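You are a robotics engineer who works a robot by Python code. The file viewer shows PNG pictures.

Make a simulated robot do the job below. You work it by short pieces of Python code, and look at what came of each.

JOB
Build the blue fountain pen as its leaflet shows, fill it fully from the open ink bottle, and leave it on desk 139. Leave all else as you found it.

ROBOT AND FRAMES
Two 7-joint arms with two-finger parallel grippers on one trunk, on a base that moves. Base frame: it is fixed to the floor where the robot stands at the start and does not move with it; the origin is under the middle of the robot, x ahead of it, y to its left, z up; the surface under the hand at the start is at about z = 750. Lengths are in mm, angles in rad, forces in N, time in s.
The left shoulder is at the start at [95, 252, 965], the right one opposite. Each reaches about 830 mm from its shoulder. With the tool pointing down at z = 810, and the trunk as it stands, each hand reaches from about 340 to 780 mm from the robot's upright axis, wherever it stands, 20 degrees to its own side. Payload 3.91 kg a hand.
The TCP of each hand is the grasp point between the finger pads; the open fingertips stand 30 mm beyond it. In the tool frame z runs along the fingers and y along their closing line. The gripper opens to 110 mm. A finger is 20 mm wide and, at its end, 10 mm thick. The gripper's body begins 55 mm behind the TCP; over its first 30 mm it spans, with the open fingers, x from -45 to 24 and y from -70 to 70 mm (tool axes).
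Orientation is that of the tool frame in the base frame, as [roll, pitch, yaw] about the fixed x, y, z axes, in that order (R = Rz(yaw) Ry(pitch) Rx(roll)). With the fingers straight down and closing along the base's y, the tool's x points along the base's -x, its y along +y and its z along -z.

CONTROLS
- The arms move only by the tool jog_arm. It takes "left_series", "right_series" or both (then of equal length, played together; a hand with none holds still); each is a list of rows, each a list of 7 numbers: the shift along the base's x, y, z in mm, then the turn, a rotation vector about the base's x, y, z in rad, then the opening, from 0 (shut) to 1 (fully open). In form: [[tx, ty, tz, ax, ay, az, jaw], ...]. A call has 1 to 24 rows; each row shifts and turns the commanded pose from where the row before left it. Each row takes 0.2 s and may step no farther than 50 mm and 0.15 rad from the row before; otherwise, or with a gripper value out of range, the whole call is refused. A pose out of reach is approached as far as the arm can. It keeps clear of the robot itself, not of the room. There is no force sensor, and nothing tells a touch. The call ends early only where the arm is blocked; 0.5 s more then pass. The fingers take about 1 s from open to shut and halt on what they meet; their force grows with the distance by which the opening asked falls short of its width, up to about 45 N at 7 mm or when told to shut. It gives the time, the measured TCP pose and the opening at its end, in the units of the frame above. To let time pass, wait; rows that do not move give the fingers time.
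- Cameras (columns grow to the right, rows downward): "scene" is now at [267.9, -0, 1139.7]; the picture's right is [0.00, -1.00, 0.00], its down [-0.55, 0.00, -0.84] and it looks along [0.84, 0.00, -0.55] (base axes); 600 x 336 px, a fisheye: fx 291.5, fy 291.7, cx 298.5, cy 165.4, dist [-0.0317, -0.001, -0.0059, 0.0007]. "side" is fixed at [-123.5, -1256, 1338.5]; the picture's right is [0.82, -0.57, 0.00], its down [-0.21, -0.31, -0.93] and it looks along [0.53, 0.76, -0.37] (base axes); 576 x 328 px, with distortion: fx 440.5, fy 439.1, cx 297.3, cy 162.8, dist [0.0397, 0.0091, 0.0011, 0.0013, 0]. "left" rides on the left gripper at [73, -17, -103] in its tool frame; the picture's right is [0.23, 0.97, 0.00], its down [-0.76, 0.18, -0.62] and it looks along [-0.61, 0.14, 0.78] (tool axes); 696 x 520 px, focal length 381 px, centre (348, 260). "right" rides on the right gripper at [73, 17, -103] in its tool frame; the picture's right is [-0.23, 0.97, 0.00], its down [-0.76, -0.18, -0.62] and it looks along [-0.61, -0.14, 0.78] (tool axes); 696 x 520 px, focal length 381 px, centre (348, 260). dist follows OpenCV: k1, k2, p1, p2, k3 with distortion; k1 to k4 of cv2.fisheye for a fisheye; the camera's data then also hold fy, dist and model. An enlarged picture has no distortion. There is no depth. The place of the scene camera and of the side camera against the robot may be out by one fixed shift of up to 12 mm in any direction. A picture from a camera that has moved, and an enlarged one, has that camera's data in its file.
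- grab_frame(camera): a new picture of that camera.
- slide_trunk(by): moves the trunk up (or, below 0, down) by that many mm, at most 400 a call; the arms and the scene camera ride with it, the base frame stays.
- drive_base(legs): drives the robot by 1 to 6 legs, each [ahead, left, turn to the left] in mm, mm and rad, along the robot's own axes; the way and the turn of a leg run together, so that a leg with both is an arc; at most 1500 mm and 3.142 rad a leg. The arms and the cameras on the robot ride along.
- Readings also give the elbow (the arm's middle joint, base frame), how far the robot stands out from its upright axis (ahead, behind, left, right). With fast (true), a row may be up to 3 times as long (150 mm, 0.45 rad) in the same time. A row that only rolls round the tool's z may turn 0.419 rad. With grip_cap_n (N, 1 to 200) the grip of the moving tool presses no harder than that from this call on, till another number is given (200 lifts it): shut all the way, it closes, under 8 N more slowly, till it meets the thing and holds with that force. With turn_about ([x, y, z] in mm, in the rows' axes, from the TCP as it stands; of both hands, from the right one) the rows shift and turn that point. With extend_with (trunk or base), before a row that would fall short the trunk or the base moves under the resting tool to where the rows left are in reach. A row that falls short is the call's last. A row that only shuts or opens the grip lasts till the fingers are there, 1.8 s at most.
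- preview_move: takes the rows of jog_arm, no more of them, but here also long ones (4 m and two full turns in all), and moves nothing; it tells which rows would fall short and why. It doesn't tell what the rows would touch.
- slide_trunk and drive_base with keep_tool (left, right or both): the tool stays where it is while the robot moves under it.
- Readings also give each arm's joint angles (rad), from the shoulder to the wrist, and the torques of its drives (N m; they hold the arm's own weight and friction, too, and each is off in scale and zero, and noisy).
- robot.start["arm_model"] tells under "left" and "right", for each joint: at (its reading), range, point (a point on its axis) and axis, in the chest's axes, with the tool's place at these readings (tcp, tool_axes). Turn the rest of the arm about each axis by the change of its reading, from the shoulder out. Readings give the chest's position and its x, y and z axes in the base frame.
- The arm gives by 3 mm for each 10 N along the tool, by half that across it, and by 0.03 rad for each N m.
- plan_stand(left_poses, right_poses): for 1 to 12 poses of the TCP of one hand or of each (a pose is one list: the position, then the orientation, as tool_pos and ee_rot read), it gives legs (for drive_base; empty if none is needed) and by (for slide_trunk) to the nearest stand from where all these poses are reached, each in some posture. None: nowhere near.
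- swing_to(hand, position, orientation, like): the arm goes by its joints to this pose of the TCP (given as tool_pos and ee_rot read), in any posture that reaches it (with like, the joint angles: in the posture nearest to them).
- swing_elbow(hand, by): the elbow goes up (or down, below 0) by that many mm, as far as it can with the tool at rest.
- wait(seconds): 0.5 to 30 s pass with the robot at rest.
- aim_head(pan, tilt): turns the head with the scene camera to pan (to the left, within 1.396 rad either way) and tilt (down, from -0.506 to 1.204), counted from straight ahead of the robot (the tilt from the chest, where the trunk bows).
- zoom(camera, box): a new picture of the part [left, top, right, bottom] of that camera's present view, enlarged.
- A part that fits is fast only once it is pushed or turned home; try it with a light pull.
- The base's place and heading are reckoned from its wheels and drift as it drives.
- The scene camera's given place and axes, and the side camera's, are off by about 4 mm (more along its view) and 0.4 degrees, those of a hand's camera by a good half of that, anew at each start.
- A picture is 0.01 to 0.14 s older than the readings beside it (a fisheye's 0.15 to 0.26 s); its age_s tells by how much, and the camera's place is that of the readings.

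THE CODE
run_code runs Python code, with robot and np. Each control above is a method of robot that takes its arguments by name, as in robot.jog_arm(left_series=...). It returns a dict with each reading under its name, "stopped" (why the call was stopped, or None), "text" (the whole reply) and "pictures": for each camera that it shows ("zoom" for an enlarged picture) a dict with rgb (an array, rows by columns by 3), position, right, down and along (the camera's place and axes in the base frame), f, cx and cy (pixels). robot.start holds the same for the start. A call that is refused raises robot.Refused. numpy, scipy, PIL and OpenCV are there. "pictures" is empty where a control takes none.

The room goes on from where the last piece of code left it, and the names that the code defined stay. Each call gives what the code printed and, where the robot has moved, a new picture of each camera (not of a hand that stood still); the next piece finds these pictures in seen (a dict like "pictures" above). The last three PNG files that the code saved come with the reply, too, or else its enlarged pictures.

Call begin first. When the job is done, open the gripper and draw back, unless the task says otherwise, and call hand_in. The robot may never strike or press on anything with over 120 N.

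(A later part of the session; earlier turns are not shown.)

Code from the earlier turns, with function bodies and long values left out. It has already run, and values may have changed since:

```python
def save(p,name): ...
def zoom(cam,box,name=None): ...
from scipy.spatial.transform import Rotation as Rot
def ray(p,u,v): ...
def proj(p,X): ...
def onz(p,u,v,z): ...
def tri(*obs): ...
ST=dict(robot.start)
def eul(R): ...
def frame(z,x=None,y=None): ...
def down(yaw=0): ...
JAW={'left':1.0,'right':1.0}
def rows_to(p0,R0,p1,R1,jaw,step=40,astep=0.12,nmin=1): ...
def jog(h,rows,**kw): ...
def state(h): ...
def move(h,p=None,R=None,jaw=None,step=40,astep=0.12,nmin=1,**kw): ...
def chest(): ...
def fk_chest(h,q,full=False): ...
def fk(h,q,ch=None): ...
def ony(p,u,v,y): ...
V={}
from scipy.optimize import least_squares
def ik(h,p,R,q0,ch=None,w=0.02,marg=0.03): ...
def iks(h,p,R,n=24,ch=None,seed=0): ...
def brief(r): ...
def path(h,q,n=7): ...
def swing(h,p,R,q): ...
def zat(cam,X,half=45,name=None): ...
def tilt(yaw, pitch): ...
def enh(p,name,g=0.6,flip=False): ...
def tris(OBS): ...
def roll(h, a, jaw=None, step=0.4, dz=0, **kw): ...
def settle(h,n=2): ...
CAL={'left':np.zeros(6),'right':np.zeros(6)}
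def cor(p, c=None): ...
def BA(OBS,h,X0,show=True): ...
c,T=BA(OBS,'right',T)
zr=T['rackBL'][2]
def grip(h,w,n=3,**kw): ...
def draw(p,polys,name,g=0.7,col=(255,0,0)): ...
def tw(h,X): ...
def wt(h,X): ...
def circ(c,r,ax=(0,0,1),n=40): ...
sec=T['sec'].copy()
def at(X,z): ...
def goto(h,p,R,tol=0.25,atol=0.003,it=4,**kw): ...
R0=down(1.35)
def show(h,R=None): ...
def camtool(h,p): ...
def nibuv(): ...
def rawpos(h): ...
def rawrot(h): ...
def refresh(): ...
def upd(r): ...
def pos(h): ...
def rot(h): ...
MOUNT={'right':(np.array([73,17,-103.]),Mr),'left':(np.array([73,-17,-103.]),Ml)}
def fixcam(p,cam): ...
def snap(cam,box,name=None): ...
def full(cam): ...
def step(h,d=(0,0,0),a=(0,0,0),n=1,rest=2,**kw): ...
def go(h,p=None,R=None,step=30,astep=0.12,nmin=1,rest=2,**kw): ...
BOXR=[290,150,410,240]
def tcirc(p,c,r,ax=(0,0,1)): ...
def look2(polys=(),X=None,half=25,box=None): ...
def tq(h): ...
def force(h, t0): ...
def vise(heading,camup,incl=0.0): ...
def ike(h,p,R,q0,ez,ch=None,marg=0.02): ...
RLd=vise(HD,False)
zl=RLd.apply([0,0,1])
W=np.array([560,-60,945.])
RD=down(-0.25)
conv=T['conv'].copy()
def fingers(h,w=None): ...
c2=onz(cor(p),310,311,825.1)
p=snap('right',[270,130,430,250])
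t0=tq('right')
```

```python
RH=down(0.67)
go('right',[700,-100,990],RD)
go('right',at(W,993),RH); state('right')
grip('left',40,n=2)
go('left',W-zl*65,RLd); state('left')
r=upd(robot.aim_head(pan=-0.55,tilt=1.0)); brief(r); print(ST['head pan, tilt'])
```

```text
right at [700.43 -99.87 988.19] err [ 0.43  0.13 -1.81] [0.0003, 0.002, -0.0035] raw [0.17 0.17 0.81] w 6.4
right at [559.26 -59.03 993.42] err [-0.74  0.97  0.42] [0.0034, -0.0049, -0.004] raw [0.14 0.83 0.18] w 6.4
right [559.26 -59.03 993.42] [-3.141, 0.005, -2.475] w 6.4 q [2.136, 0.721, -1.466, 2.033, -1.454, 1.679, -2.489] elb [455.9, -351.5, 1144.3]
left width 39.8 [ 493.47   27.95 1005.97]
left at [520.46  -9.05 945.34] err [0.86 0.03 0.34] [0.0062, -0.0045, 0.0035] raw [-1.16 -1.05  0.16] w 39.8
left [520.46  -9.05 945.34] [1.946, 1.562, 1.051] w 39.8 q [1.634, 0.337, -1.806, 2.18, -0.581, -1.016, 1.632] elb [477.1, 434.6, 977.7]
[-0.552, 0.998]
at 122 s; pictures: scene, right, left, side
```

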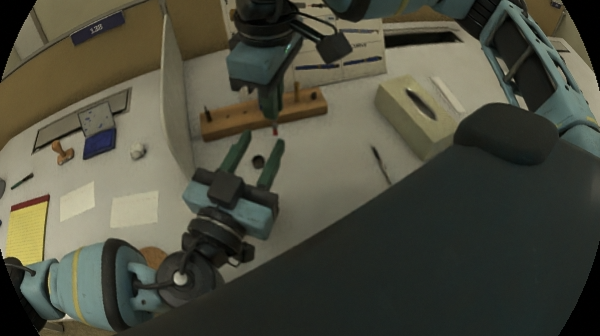

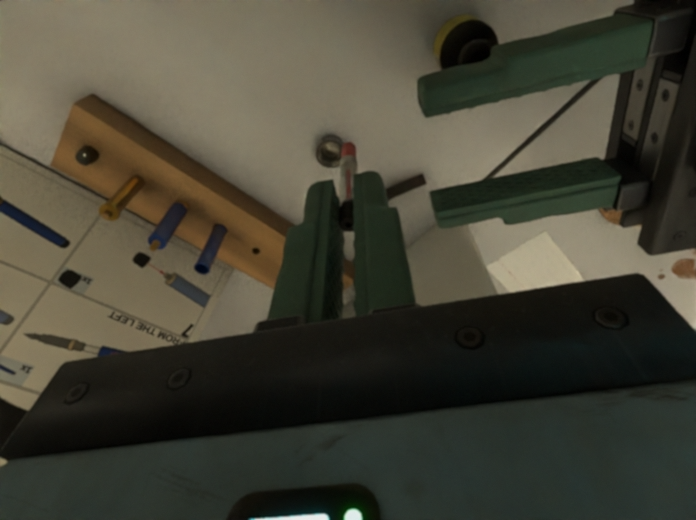

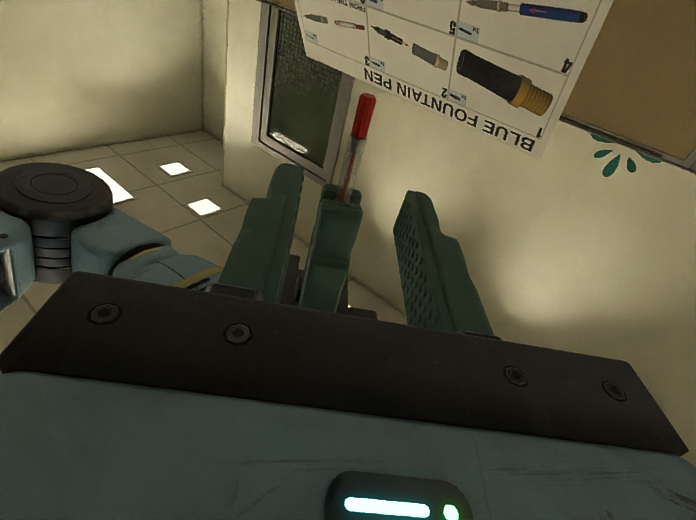

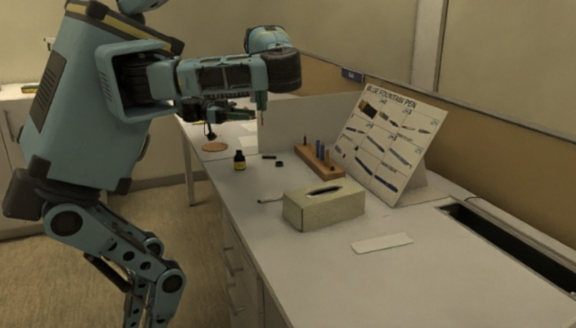

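```python
CT=np.array([0.9,0,11.75])
def convpolys(): return [circ(tw('right',CT+[0,0,z]),r) for z,r in((45.5,3.8),(51.5,3.8),(67,3.3))]
def fingerbox(h,w=None):
    w=(ST[h+'_width'] if w is None else w)/2
    return [tw(h,[[10,s*w,-20],[10,s*w,30],[-10,s*w,30],[-10,s*w,-20]]) for s in(1,-1)]
p=snap('left',[240,80,480,260]); V['k1']=p; draw(p,convpolys()+fingerbox('left'),'a.png',col=None)
p=snap('right',[310,70,550,250]); V['k2']=p; draw(p,convpolys()+fingerbox('left'),'b.png',col=None)
```

```text
at 122 s; pictures: a.png, b.png
```

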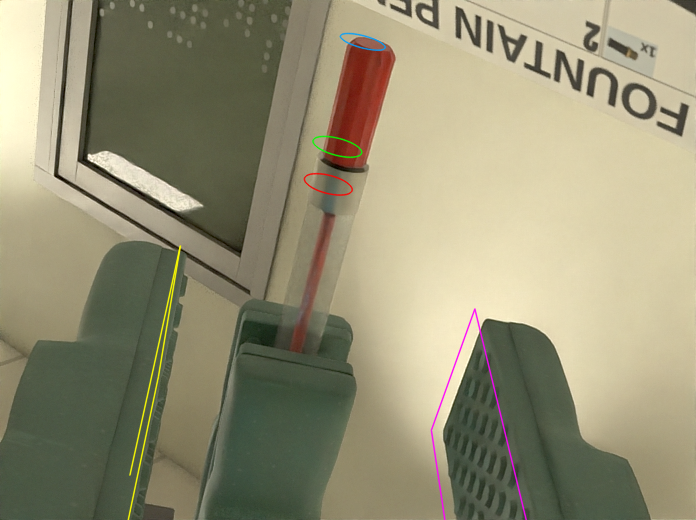

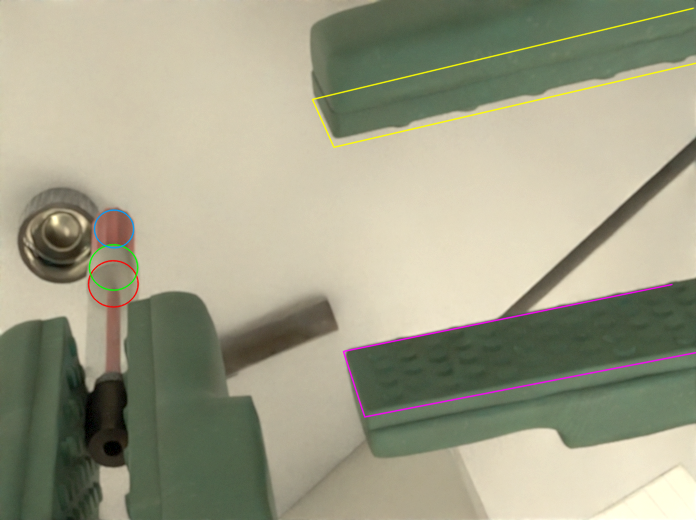

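```python
# left camera: mounting error from its own finger corners
pS=dict(robot.start['pictures']['left']); pS['cam']='left'; t,M=MOUNT['left']; pS['tp']=np.zeros(3); pS['tR']=Rot.identity(); pS['position']=t; pS['right'],pS['down'],pS['along']=M[:,0],M[:,1],M[:,2]
k1=V['k1']; w=ST['left_width']/2+0.65
def f(c):
    r=[]
    for X,uv in(([10,-55.6,30],(209.5,146.5)),([10,55.6,30],(489,208.5)),([-10,55.6,30],(469.5,244))): r+=list((proj(cor(pS,c),X)-uv)/1.0)
    for X,uv in(([10,-w,30],(183,248)),([10,w,30],(483,318)),([-10,w,30],(442,430))): r+=list((proj(cor(k1,c),k1['tp']+k1['tR'].apply(X))-uv)/3)
    return np.r_[r,c[:3]/2,c[3:]/0.004]
s=least_squares(f,np.zeros(6)); print(s.x[:3],s.x[3:].round(4).tolist(),s.fun); CAL['left']=s.x
G=tw('right',[0.9,0,46])
go('left',G-zl*15,RLd,step=15)
print('conv in left tool',wt('left',tw('right',[0.9,0,46])))
p=snap('left',[260,80,460,290]); draw(p,convpolys()+fingerbox('left'),'a.png',col=None)
p=snap('right',[260,80,460,230]); draw(p,convpolys()+fingerbox('left'),'b.png',col=None)
```

```text
[ 1.46 -1.27 -1.78] [0.0018, -0.0005, -0.0007] [-0.65 -0.17  0.34 -1.9  -0.8   1.23  0.9   0.86  0.48 -1.07 -0.41  1.2   0.73 -0.64 -0.89  0.45 -0.13 -0.17]
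left at [549.73 -47.15 947.23] err [-1.03 -0.75  0.47] [0.0004, 0.0005, 0.0052] raw [-1.43 -0.45  1.17] w 39.8
conv in left tool [ 0.34  1.12 14.63]
at 123 s; pictures: scene, left, side, a.png, b.png
```

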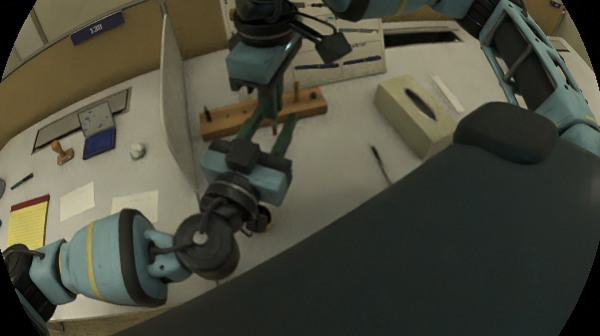

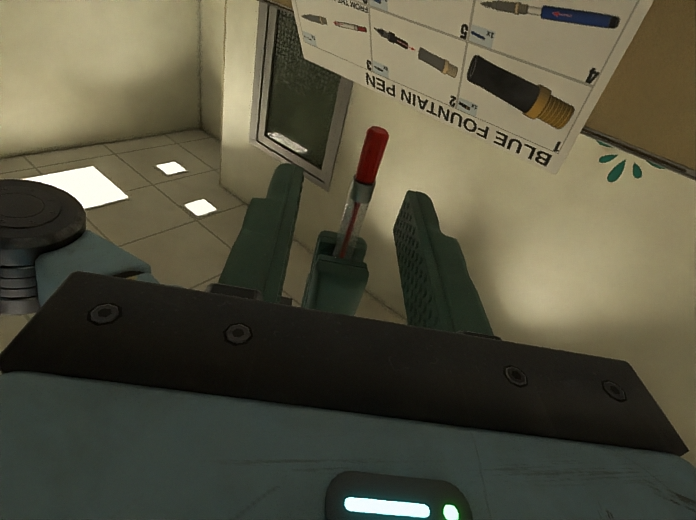

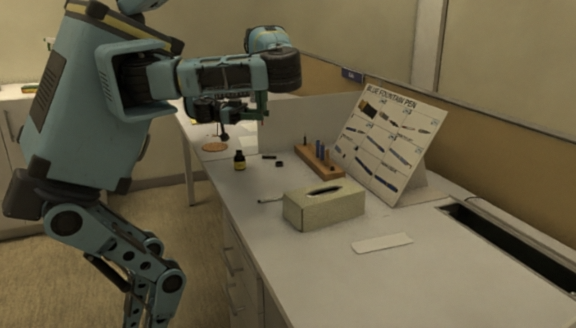

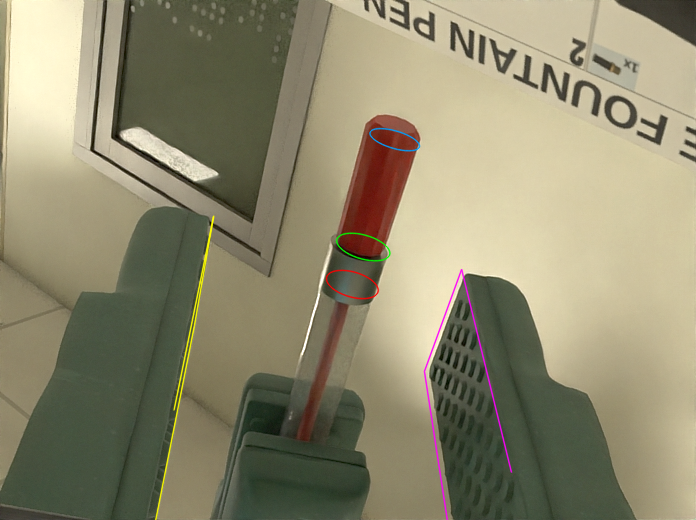

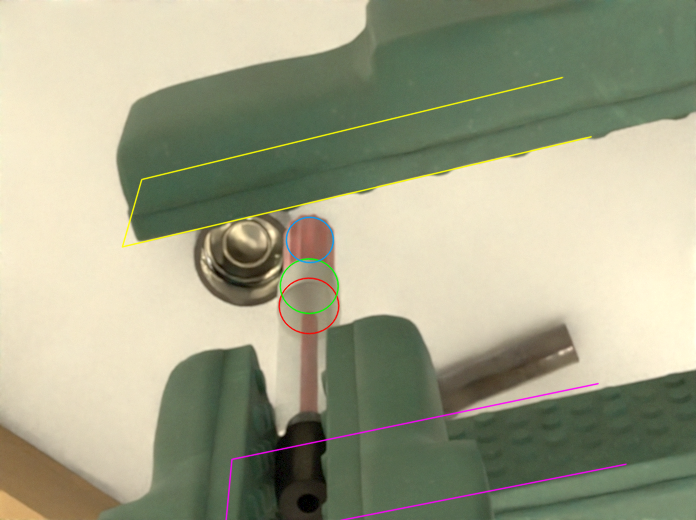

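```python
step('left',RLd.apply([1.0,0.7,0]))
grip('left',16,n=2); 
grip('left',0,n=2,grip_cap_n=38)
CL=wt('left',tw('right',CT)); print('conv top in left tool',CL)
p=snap('left',[260,80,460,290]); enh(p,'a.png')
grip('right',30,n=2)
step('right',[0,0,35],n=3)
p=snap('left',[260,100,460,300]); V['l1']=p; draw(p,[circ(tw('left',CL+[z,0,0]),r) for z,r in((0,3.3),(45.5,3.8),(51.5,3.8),(68.5,3.3))],'b.png',col=None)
p=snap('right',[280,100,420,205]); V['l2']=p; draw(p,[tw('left',CL)],'c.png')
```

```text
left width 15.8 [549.77 -46.06 946.07]
left width 6.4 [549.12 -46.69 946.41]
conv top in left tool [-34.93   1.09  15.81]
right width 29.5 [560.69 -57.85 993.86]
at 128 s; pictures: scene, right, left, side, a.png, b.png, c.png
```

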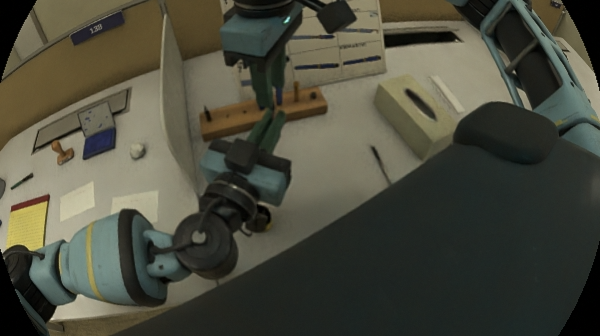

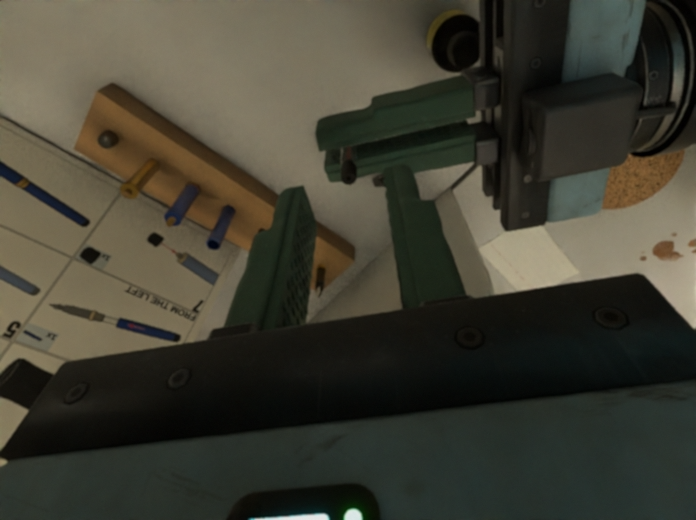

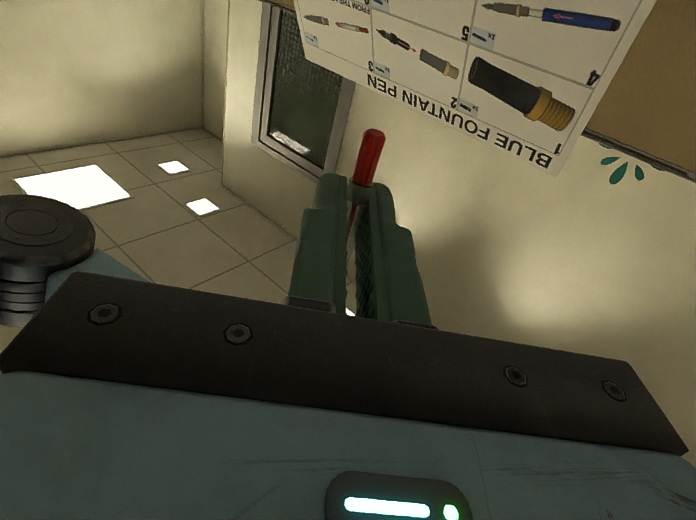

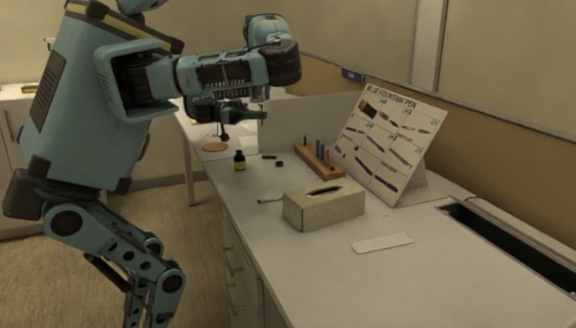

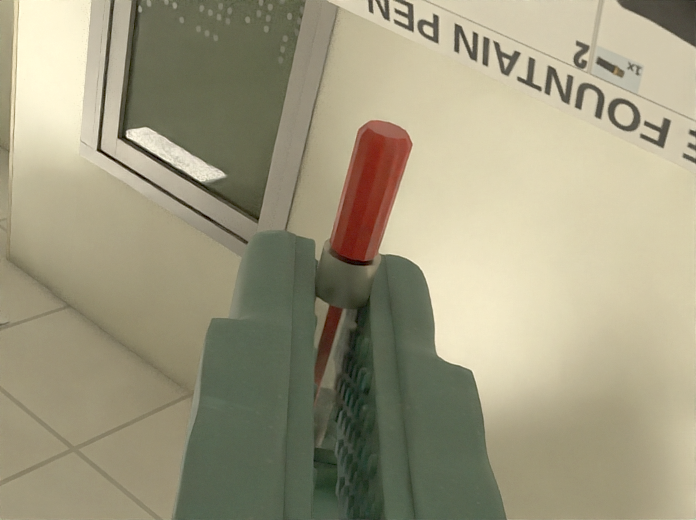

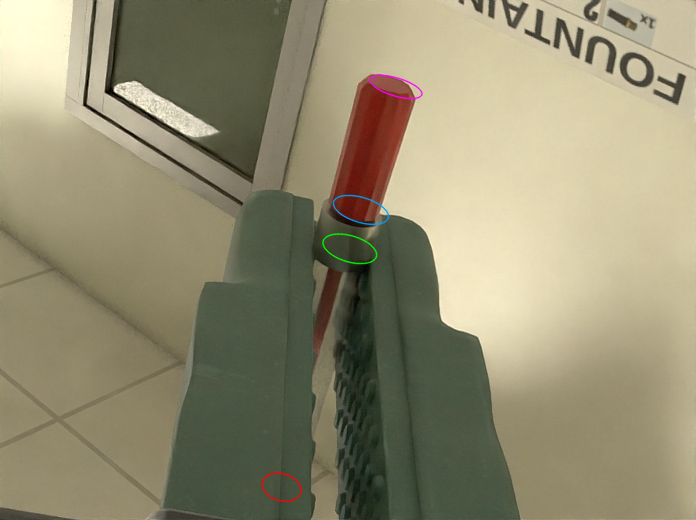

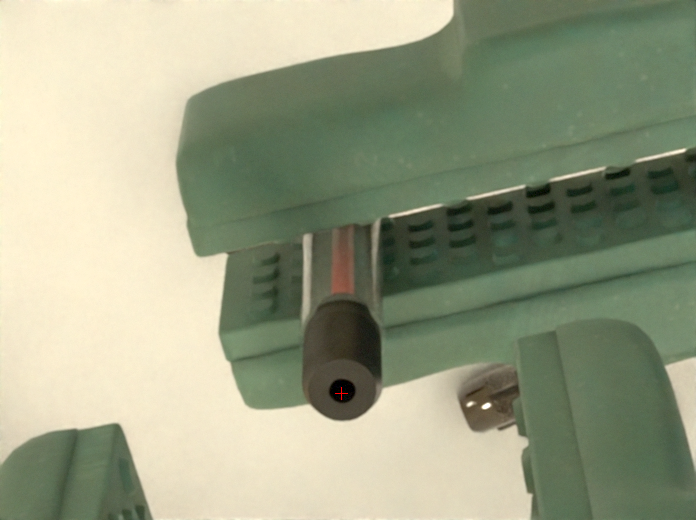

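```python
CL[1]=0
for z in(880,822):
    q,e,ea=ik('right',at(sec,z),R0,np.array([2.0,0.35,-1.6,0.9,-1.6,1.5,2.5])); print(q,e,ea,fk('right',q)[2][3])
step('right',[0,0,15],n=1)
go('right',[640,-110,1030],RH)
roll('right',2.8); roll('right',2.8); state('right')
r=upd(robot.aim_head(pan=-0.3,tilt=0.75))
go('right',[740,-50,930],R0); state('right')
print(robot.preview_move(right_series=rows_to(pos('right'),rot('right'),at(sec,880),R0,JAW['right'],100)+[[0,0,-58,0,0,0,JAW['right']]])['text'])
```

```text
[ 1.99  0.14 -1.6   0.82 -1.6   1.49  2.47] 8.141710697833005e-05 3.804149954980339e-07 [ 519.32 -165.58 1094.88]
[ 1.9   0.1  -1.62  0.74 -1.63  1.4   2.44] 0.0001478736628312403 5.865694153903026e-07 [ 515.98 -153.72 1064.72]
right at [ 637.68 -109.58 1030.4 ] err [-2.32  0.42  0.4 ] [-0.0027, 0.0039, 0.0052] raw [1.12 0.18 0.9 ] w 29.5
right [ 639.89 -110.51 1029.33] [-3.137, -0.005, -1.782] w 29.5 q [2.365, 0.717, -1.709, 1.703, -1.339, 1.609, 2.756] elb [446.2, -347.9, 1202.0]
right at [739.48 -48.76 928.43] err [-0.52  1.24 -1.57] [0.003, -0.0, 0.0005] raw [ 1.02 -1.04  0.47] w 29.5
right [739.48 -48.76 928.43] [3.14, 0.004, -1.792] w 29.5 q [2.152, 0.375, -1.765, 1.182, -1.426, 1.456, 2.578] elb [506.0, -244.7, 1147.8]
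every row is in reach
at 137 s; pictures: scene, right, left, side
```

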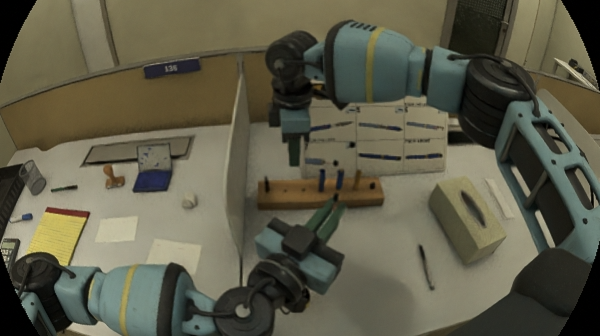

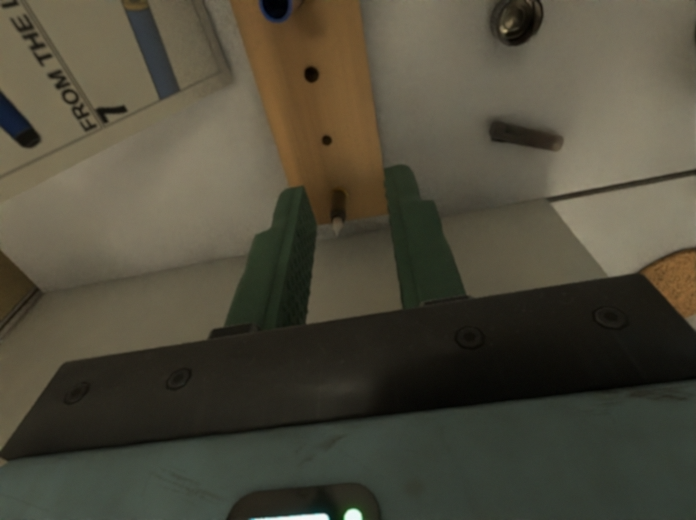

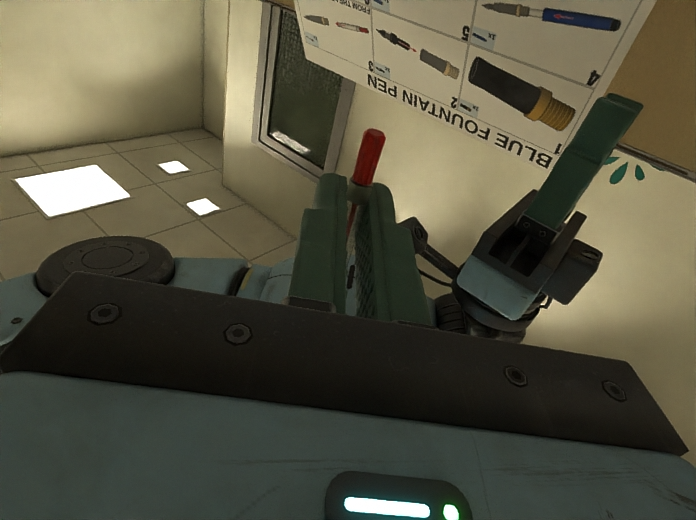

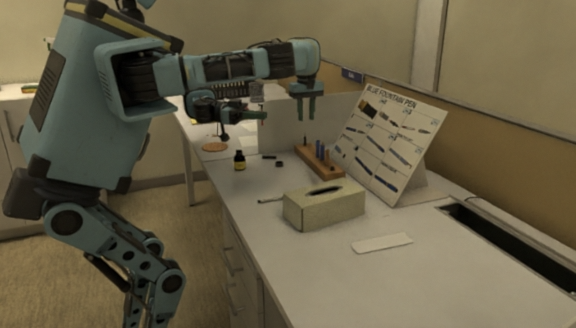

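```python
s2=sec+np.array([-2.5,0.3,0])
go('right',at(s2,875)+[-3,-8,0],R0,step=20)
go('right',at(s2,850),R0,step=8)
p=snap('right',[280,110,420,230]); V['m1']=p
draw(p,[circ(at(s2,zr+3),6.6),circ(s2,5.3)]+fingers('right'),'a.png',col=None)
enh(zat('scene',at(s2,830),30),'b.png')
```

```text
right at [771.08  -5.95 875.12] err [ 0.44 -2.24  0.12] [0.0028, -0.0005, -0.0011] raw [ 1.32 -0.55  1.48] w 29.5
right at [775.12   3.9  850.61] err [ 1.48 -0.39  0.61] [-0.0044, 0.0027, -0.0014] raw [ 0.98 -0.7   0.39] w 29.5
at 139 s; pictures: scene, right, left, side, a.png, b.png
```

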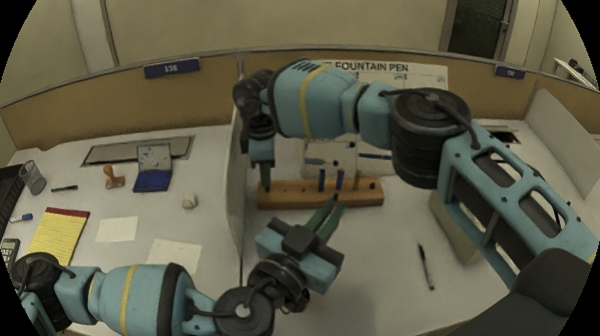

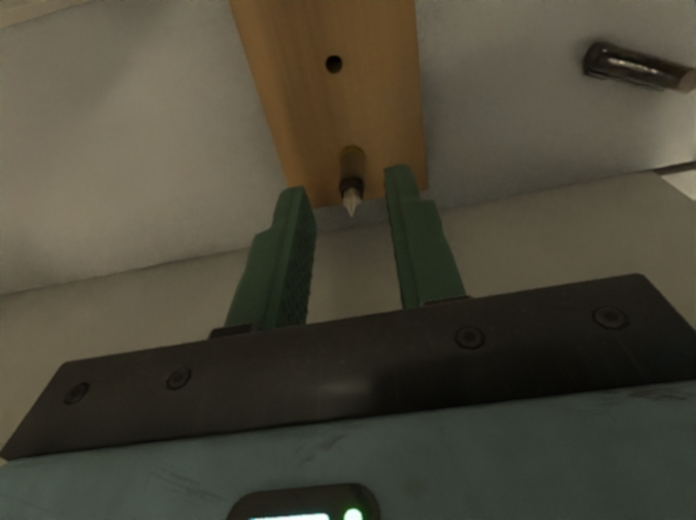

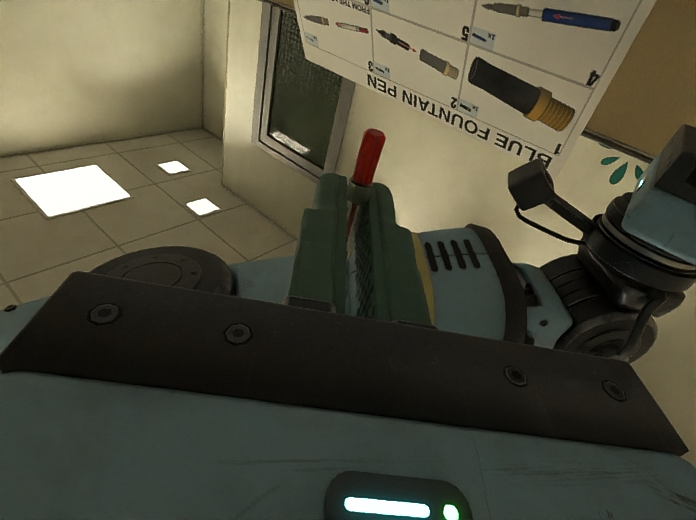

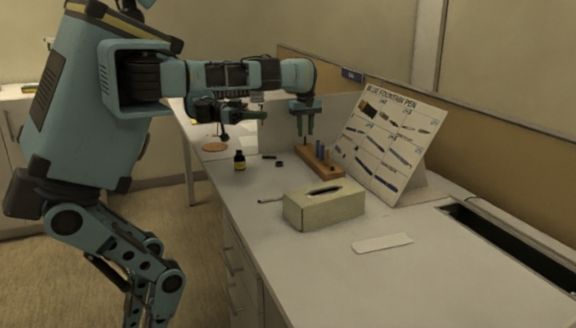

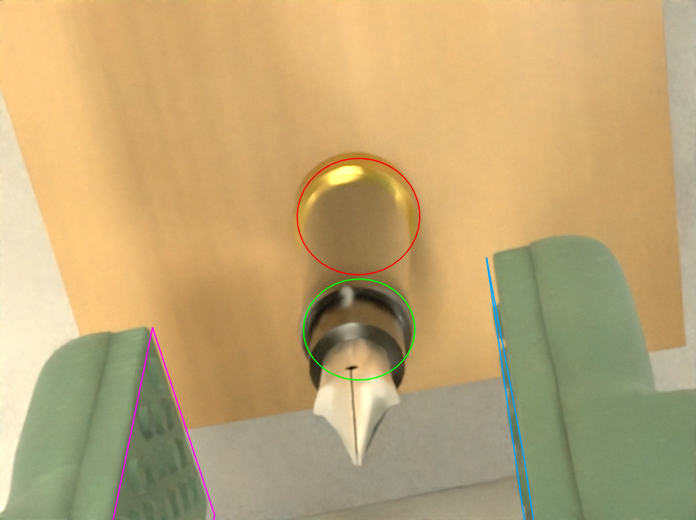

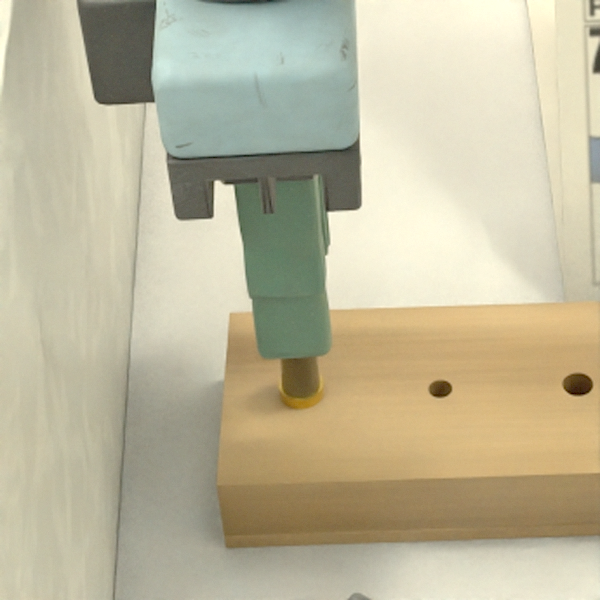

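```python
PLW=pos('left')
go('left',PLW-zl*60,RLd,step=20)
go('right',at(s2,830),R0,step=8)
go('right',at(s2,818),R0,step=6)
p=snap('right',[280,130,420,270]); V['m2']=p
draw(p,[circ(at(s2,zr+3),6.6),circ(s2,5.3)]+fingers('right'),'a.png',col=None)
enh(zat('scene',at(s2,800),20),'b.png'); print(wt('right',s2))
```

```text
left at [509.67   2.4  945.94] err [-1.55  1.89 -1.79] [-0.001, 0.0034, 0.0046] raw [ 0.13 -0.3   0.76] w 6.4
right at [771.52   2.97 829.54] err [-2.13 -1.31 -0.46] [0.0029, -0.0008, -0.0019] raw [ 0.38 -0.17 -0.34] w 29.5
right at [773.82   4.98 818.33] err [0.18 0.69 0.33] [0.0043, 0.0009, -0.001] raw [ 0.18 -0.08 -0.03] w 29.5
[0.75 0.   9.55]
at 143 s; pictures: scene, right, left, side, a.png, b.png
```

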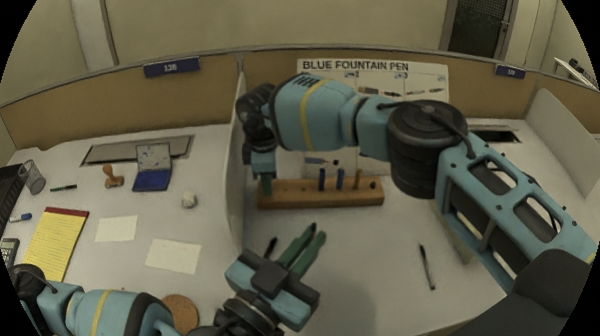

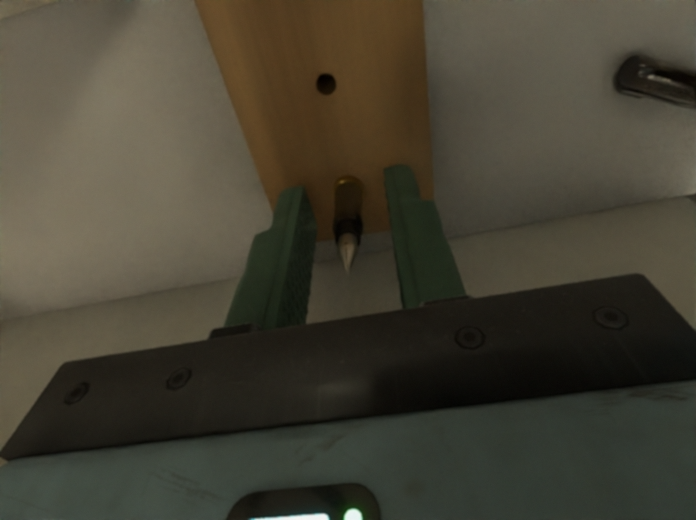

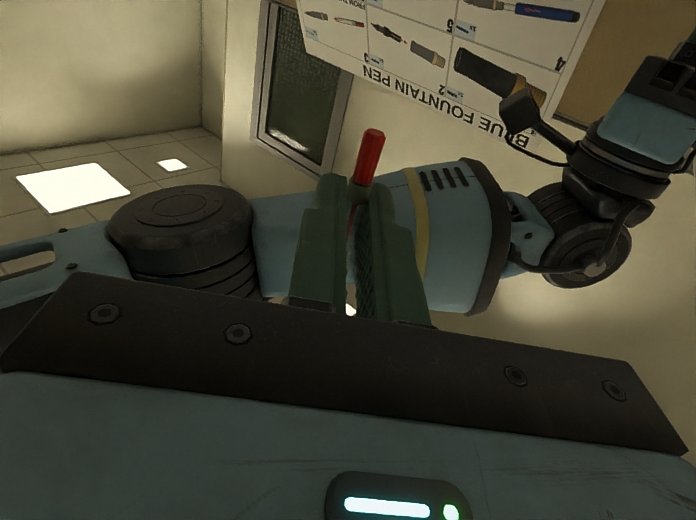

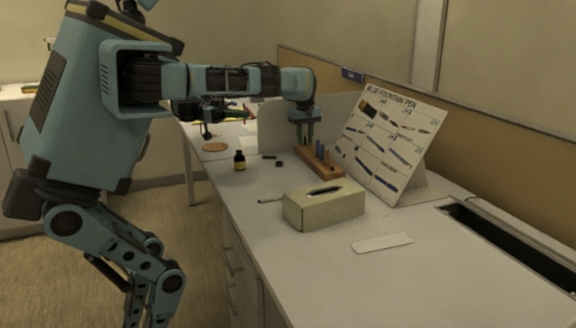

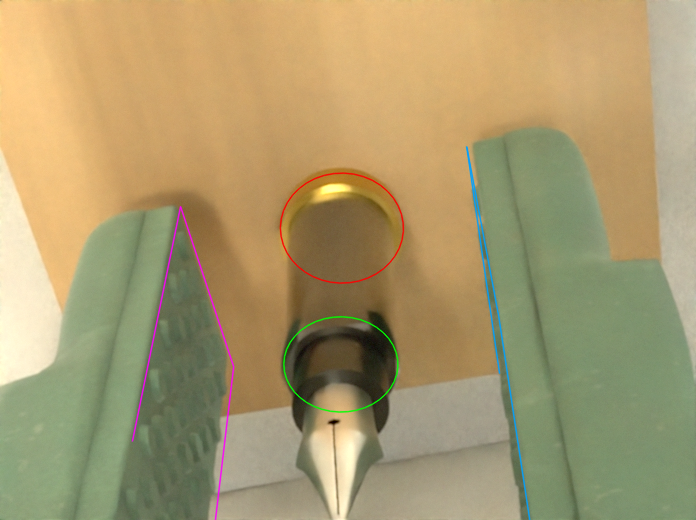

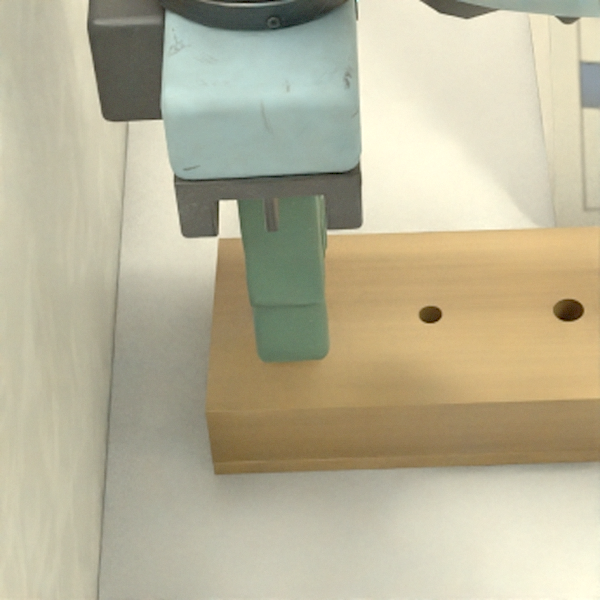

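```python
grip('right',16,n=1); grip('right',0,n=2,grip_cap_n=38); print(wt('right',s2))
BOX2=[280,130,420,270]
V['n1']=snap('right',BOX2); enh(V['n1'],'a.png')
step('right',[0,0,18],n=5); step('right',[-3,-8,40],n=4)
V['n2']=snap('right',BOX2); enh(V['n2'],'b.png')
go('right',[735,-60,950],R0); go('right',[640,-100,1060],R0)
roll('right',-2.8); roll('right',-2.8); state('right')
go('left',PLW,RLd,step=20)
r=upd(robot.aim_head(pan=-0.6,tilt=0.9))
```

```text
right width 17.9 [773.84   4.92 818.8 ]
right width 10.4 [773.84   4.82 818.8 ]
[ 0.52  0.08 10.02]
right at [733.64 -58.67 951.29] err [-1.36  1.33  1.29] [-0.0021, -0.0001, 0.0093] raw [ 0.76 -0.63  0.51] w 10.3
right at [ 642.24  -99.97 1059.19] err [ 2.24  0.03 -0.81] [0.005, -0.0007, 0.0006] raw [ 0.16 -0.63  0.51] w 10.3
right [ 641.77 -100.9  1061.05] [3.138, 0.006, -2.482] w 10.3 q [2.18, 0.679, -1.372, 1.663, -1.443, 1.829, -2.793] elb [456.9, -335.3, 1168.1]
left at [550.57 -45.67 947.82] err [2.06 0.83 0.09] [0.0055, -0.0004, -0.0003] raw [-0.27 -0.63 -0.92] w 6.4
at 157 s; pictures: scene, right, left, side, a.png, b.png
```

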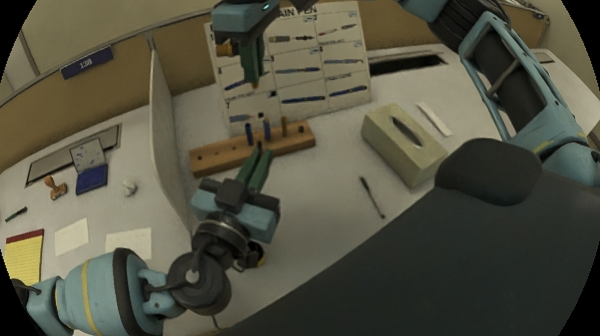

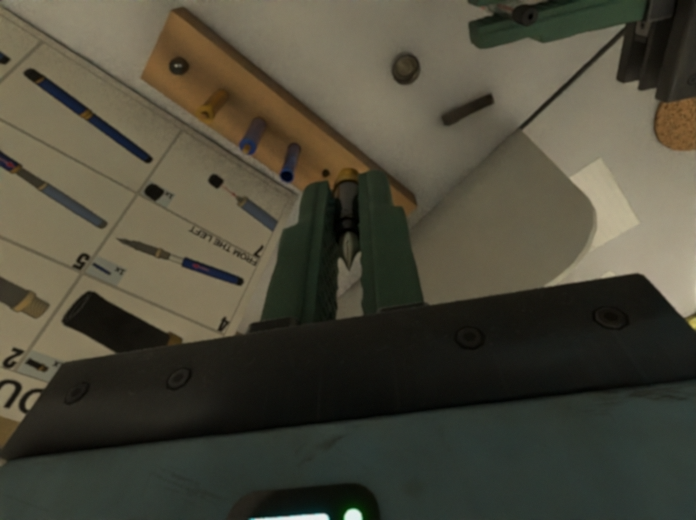

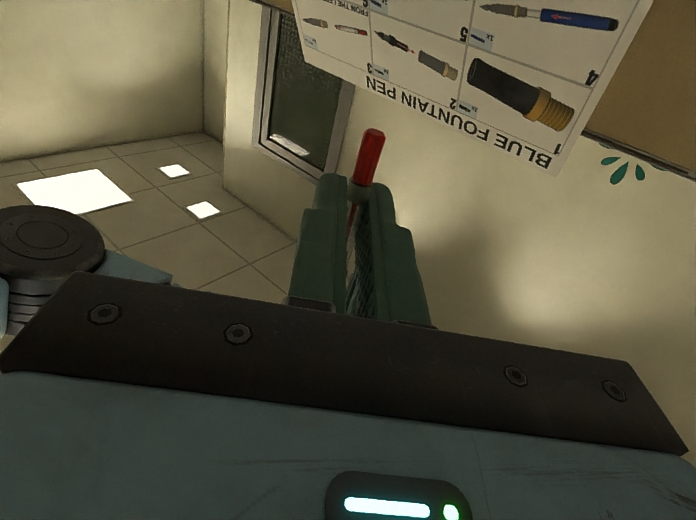

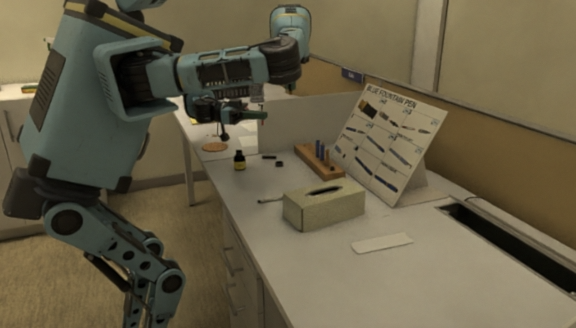

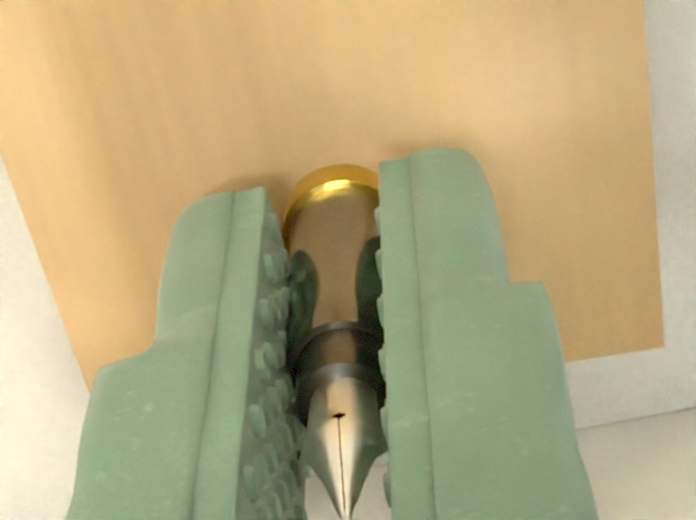

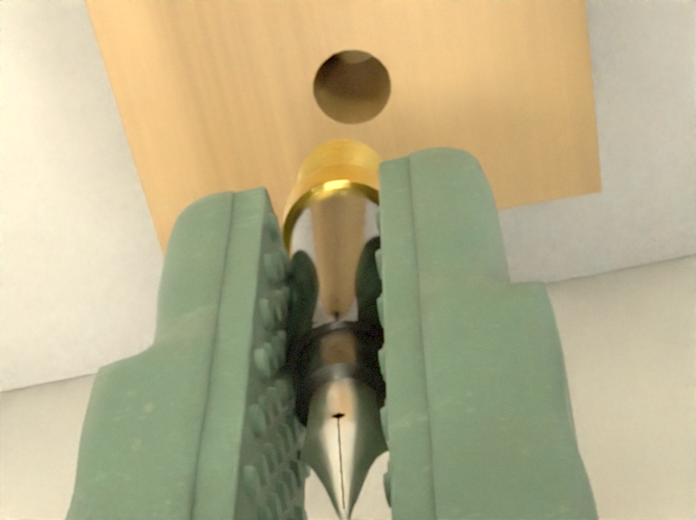

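```python
RS=down(0.6)
X=tw('left',[-25,32,60])
go('right',X+[0,0,47.5+25],RS); go('right',X+[0,0,47.5],RS); state('right')
SE=np.array([0,0,47.5])
def secpolys(): return [circ(tw('right',[0,0,z]),r) for z,r in((47.5,5.3),(39.2,6.6),(36.2,6.6))]
p=zat('left',X,45); V['o1']=p; draw(p,secpolys(),'a.png',col=None); enh(p,'b.png')
p=snap('right',BOXR); draw(p,secpolys(),'c.png',col=None)
```

```text
right at [ 612.79  -74.69 1045.22] err [ 0.65 -0.9  -0.32] [0.0012, 0.0, -0.001] raw [ 0.61 -0.81 -1.22] w 10.3
right at [ 610.52  -72.62 1020.97] err [-1.62  1.17  0.44] [0.0014, -0.0004, -0.0003] raw [1.08 1.22 0.63] w 10.3
right [ 610.52  -72.62 1020.97] [3.14, 0.001, -2.541] w 10.3 q [2.128, 0.674, -1.414, 1.812, -1.464, 1.752, -2.592] elb [462.0, -335.2, 1153.6]
at 159 s; pictures: scene, right, side, a.png, b.png, c.png
```

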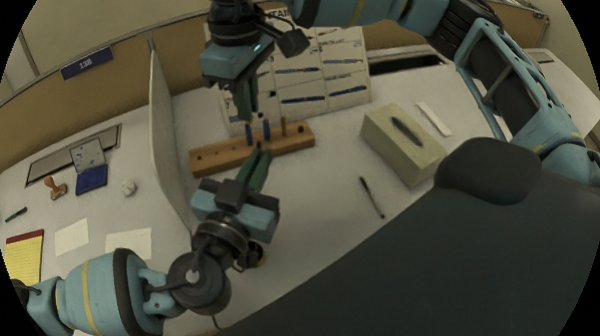

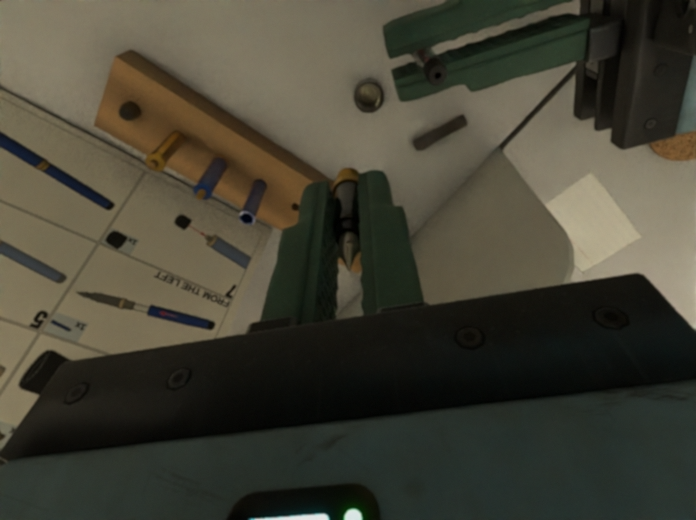

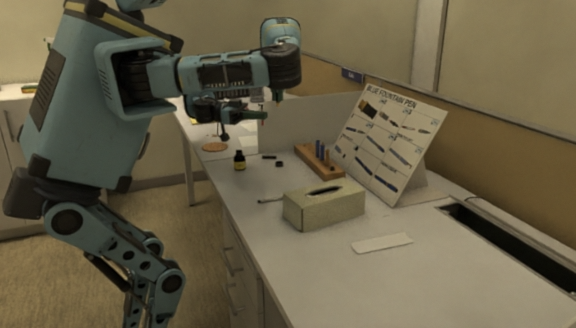

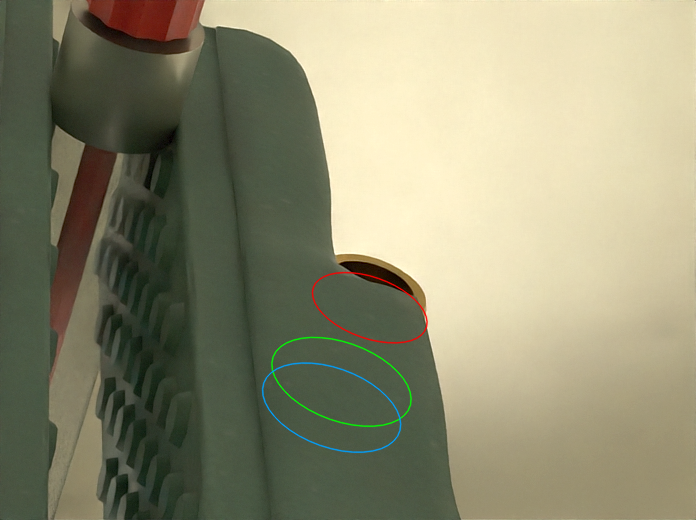

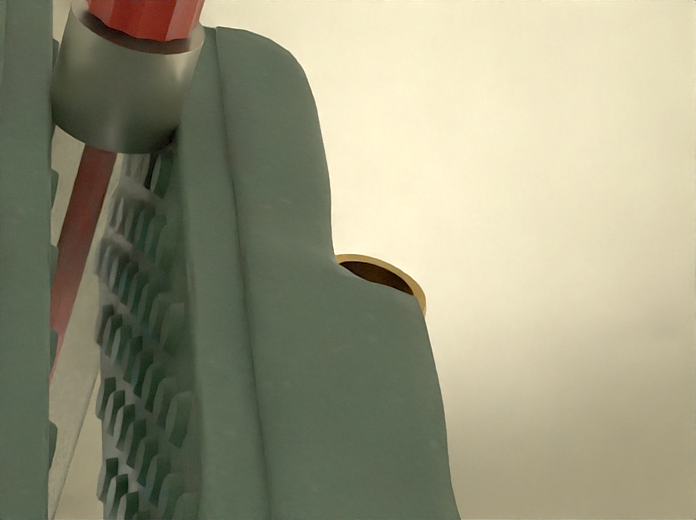

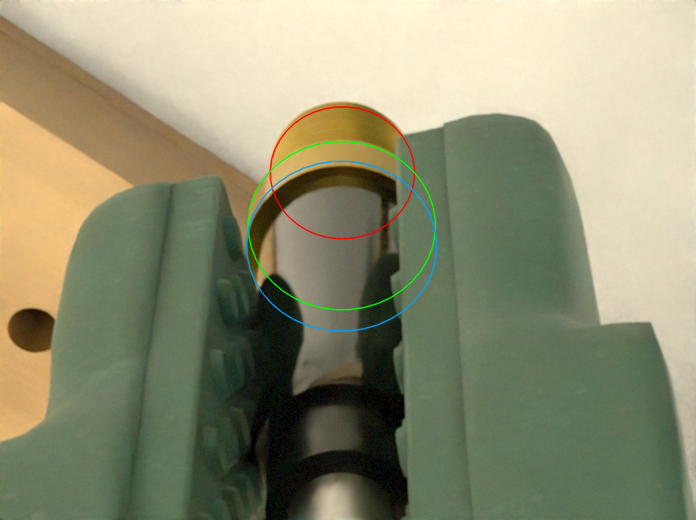

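```python
X=tw('left',[-8,42,60])
go('right',X+[0,0,48.5],RS)
def secpolys(): return [circ(tw('right',[0,0,z]),r) for z,r in((48.5,5.3),(39.2,6.6),(35.7,6.6))]
p=zat('left',X+[0,0,12],50); V['o1']=p; draw(p,secpolys(),'a.png',col=None); enh(p,'b.png',0.55)
```

```text
right at [ 618.36  -70.97 1002.31] err [-0.33 -1.95 -0.9 ] [-0.0059, 0.0042, -0.0005] raw [0.64 1.17 0.29] w 10.3
at 159 s; pictures: scene, right, left, side, a.png, b.png
```

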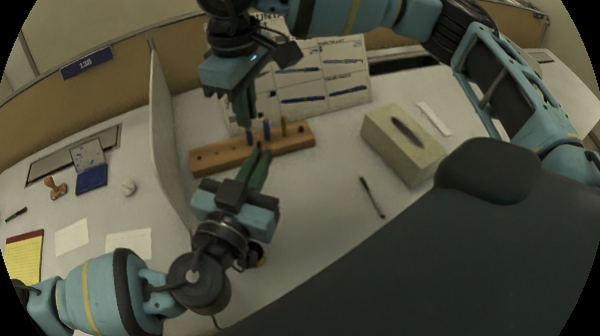

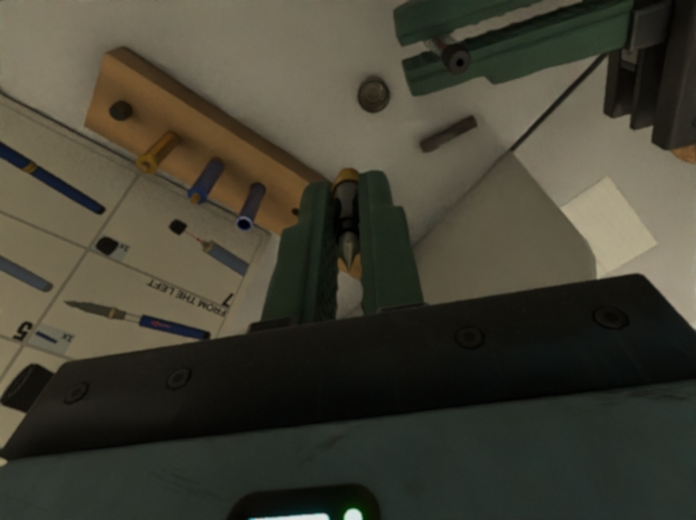

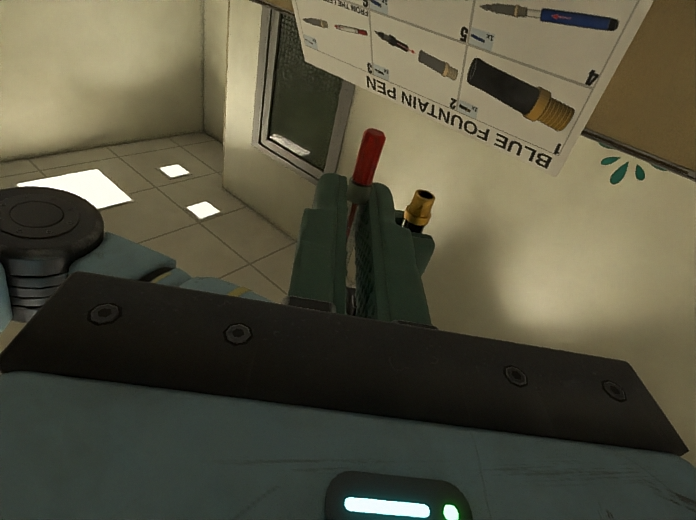

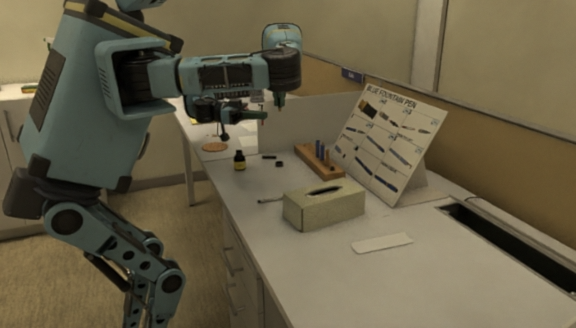

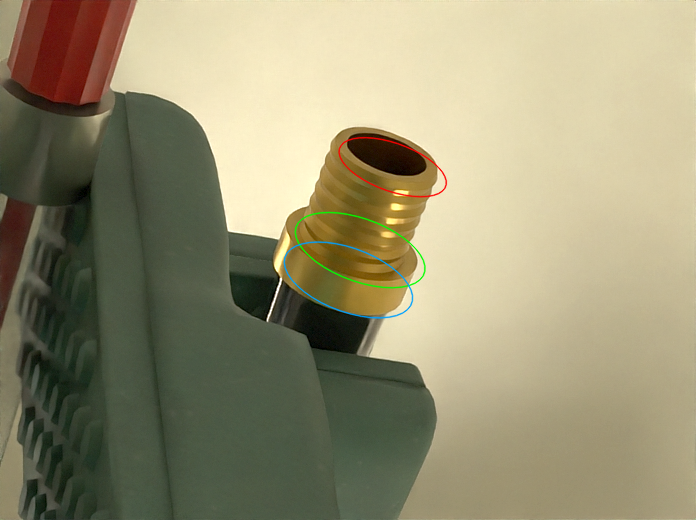

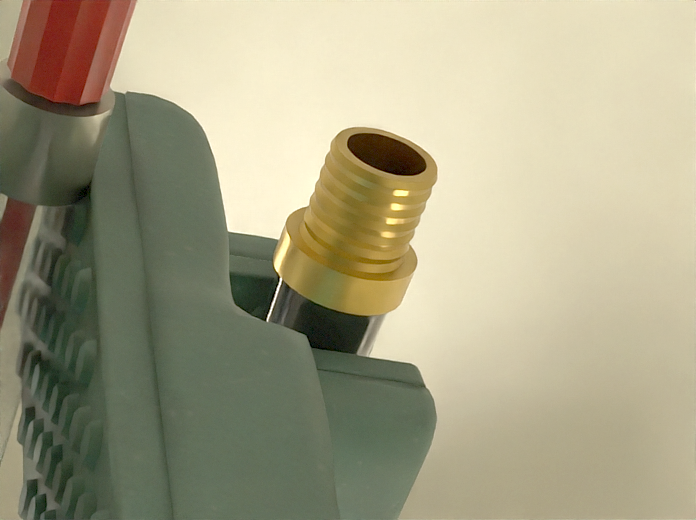

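```python
step('right',[0,0,45],n=2)
cw=tw('left',CL); print(cw)
go('right',cw+[0,0,49.5+14],RS,step=20)
go('right',cw+[0,0,49.5+8],RS)
def secp(): return [circ(tw('right',[0,0,49.5]),5.2),circ(tw('left',CL),3.0),tw('left',CL)]
p=snap('right',[290,125,410,215]); V['p1']=p; draw(p,secp(),'a.png',col=None)
enh(zat('scene',cw,20),'b.png')
```

```text
[558.41 -60.47 981.65]
right at [ 559.33  -59.87 1045.11] err [ 0.92  0.6  -0.05] [0.0006, -0.0024, -0.0023] raw [-0.43 -1.03  0.39] w 10.3
right at [ 557.96  -60.24 1039.56] err [-0.45  0.22  0.4 ] [0.0005, -0.0029, 0.0008] raw [ 0.24 -0.36  0.24] w 10.3
at 163 s; pictures: scene, right, left, side, a.png, b.png
```

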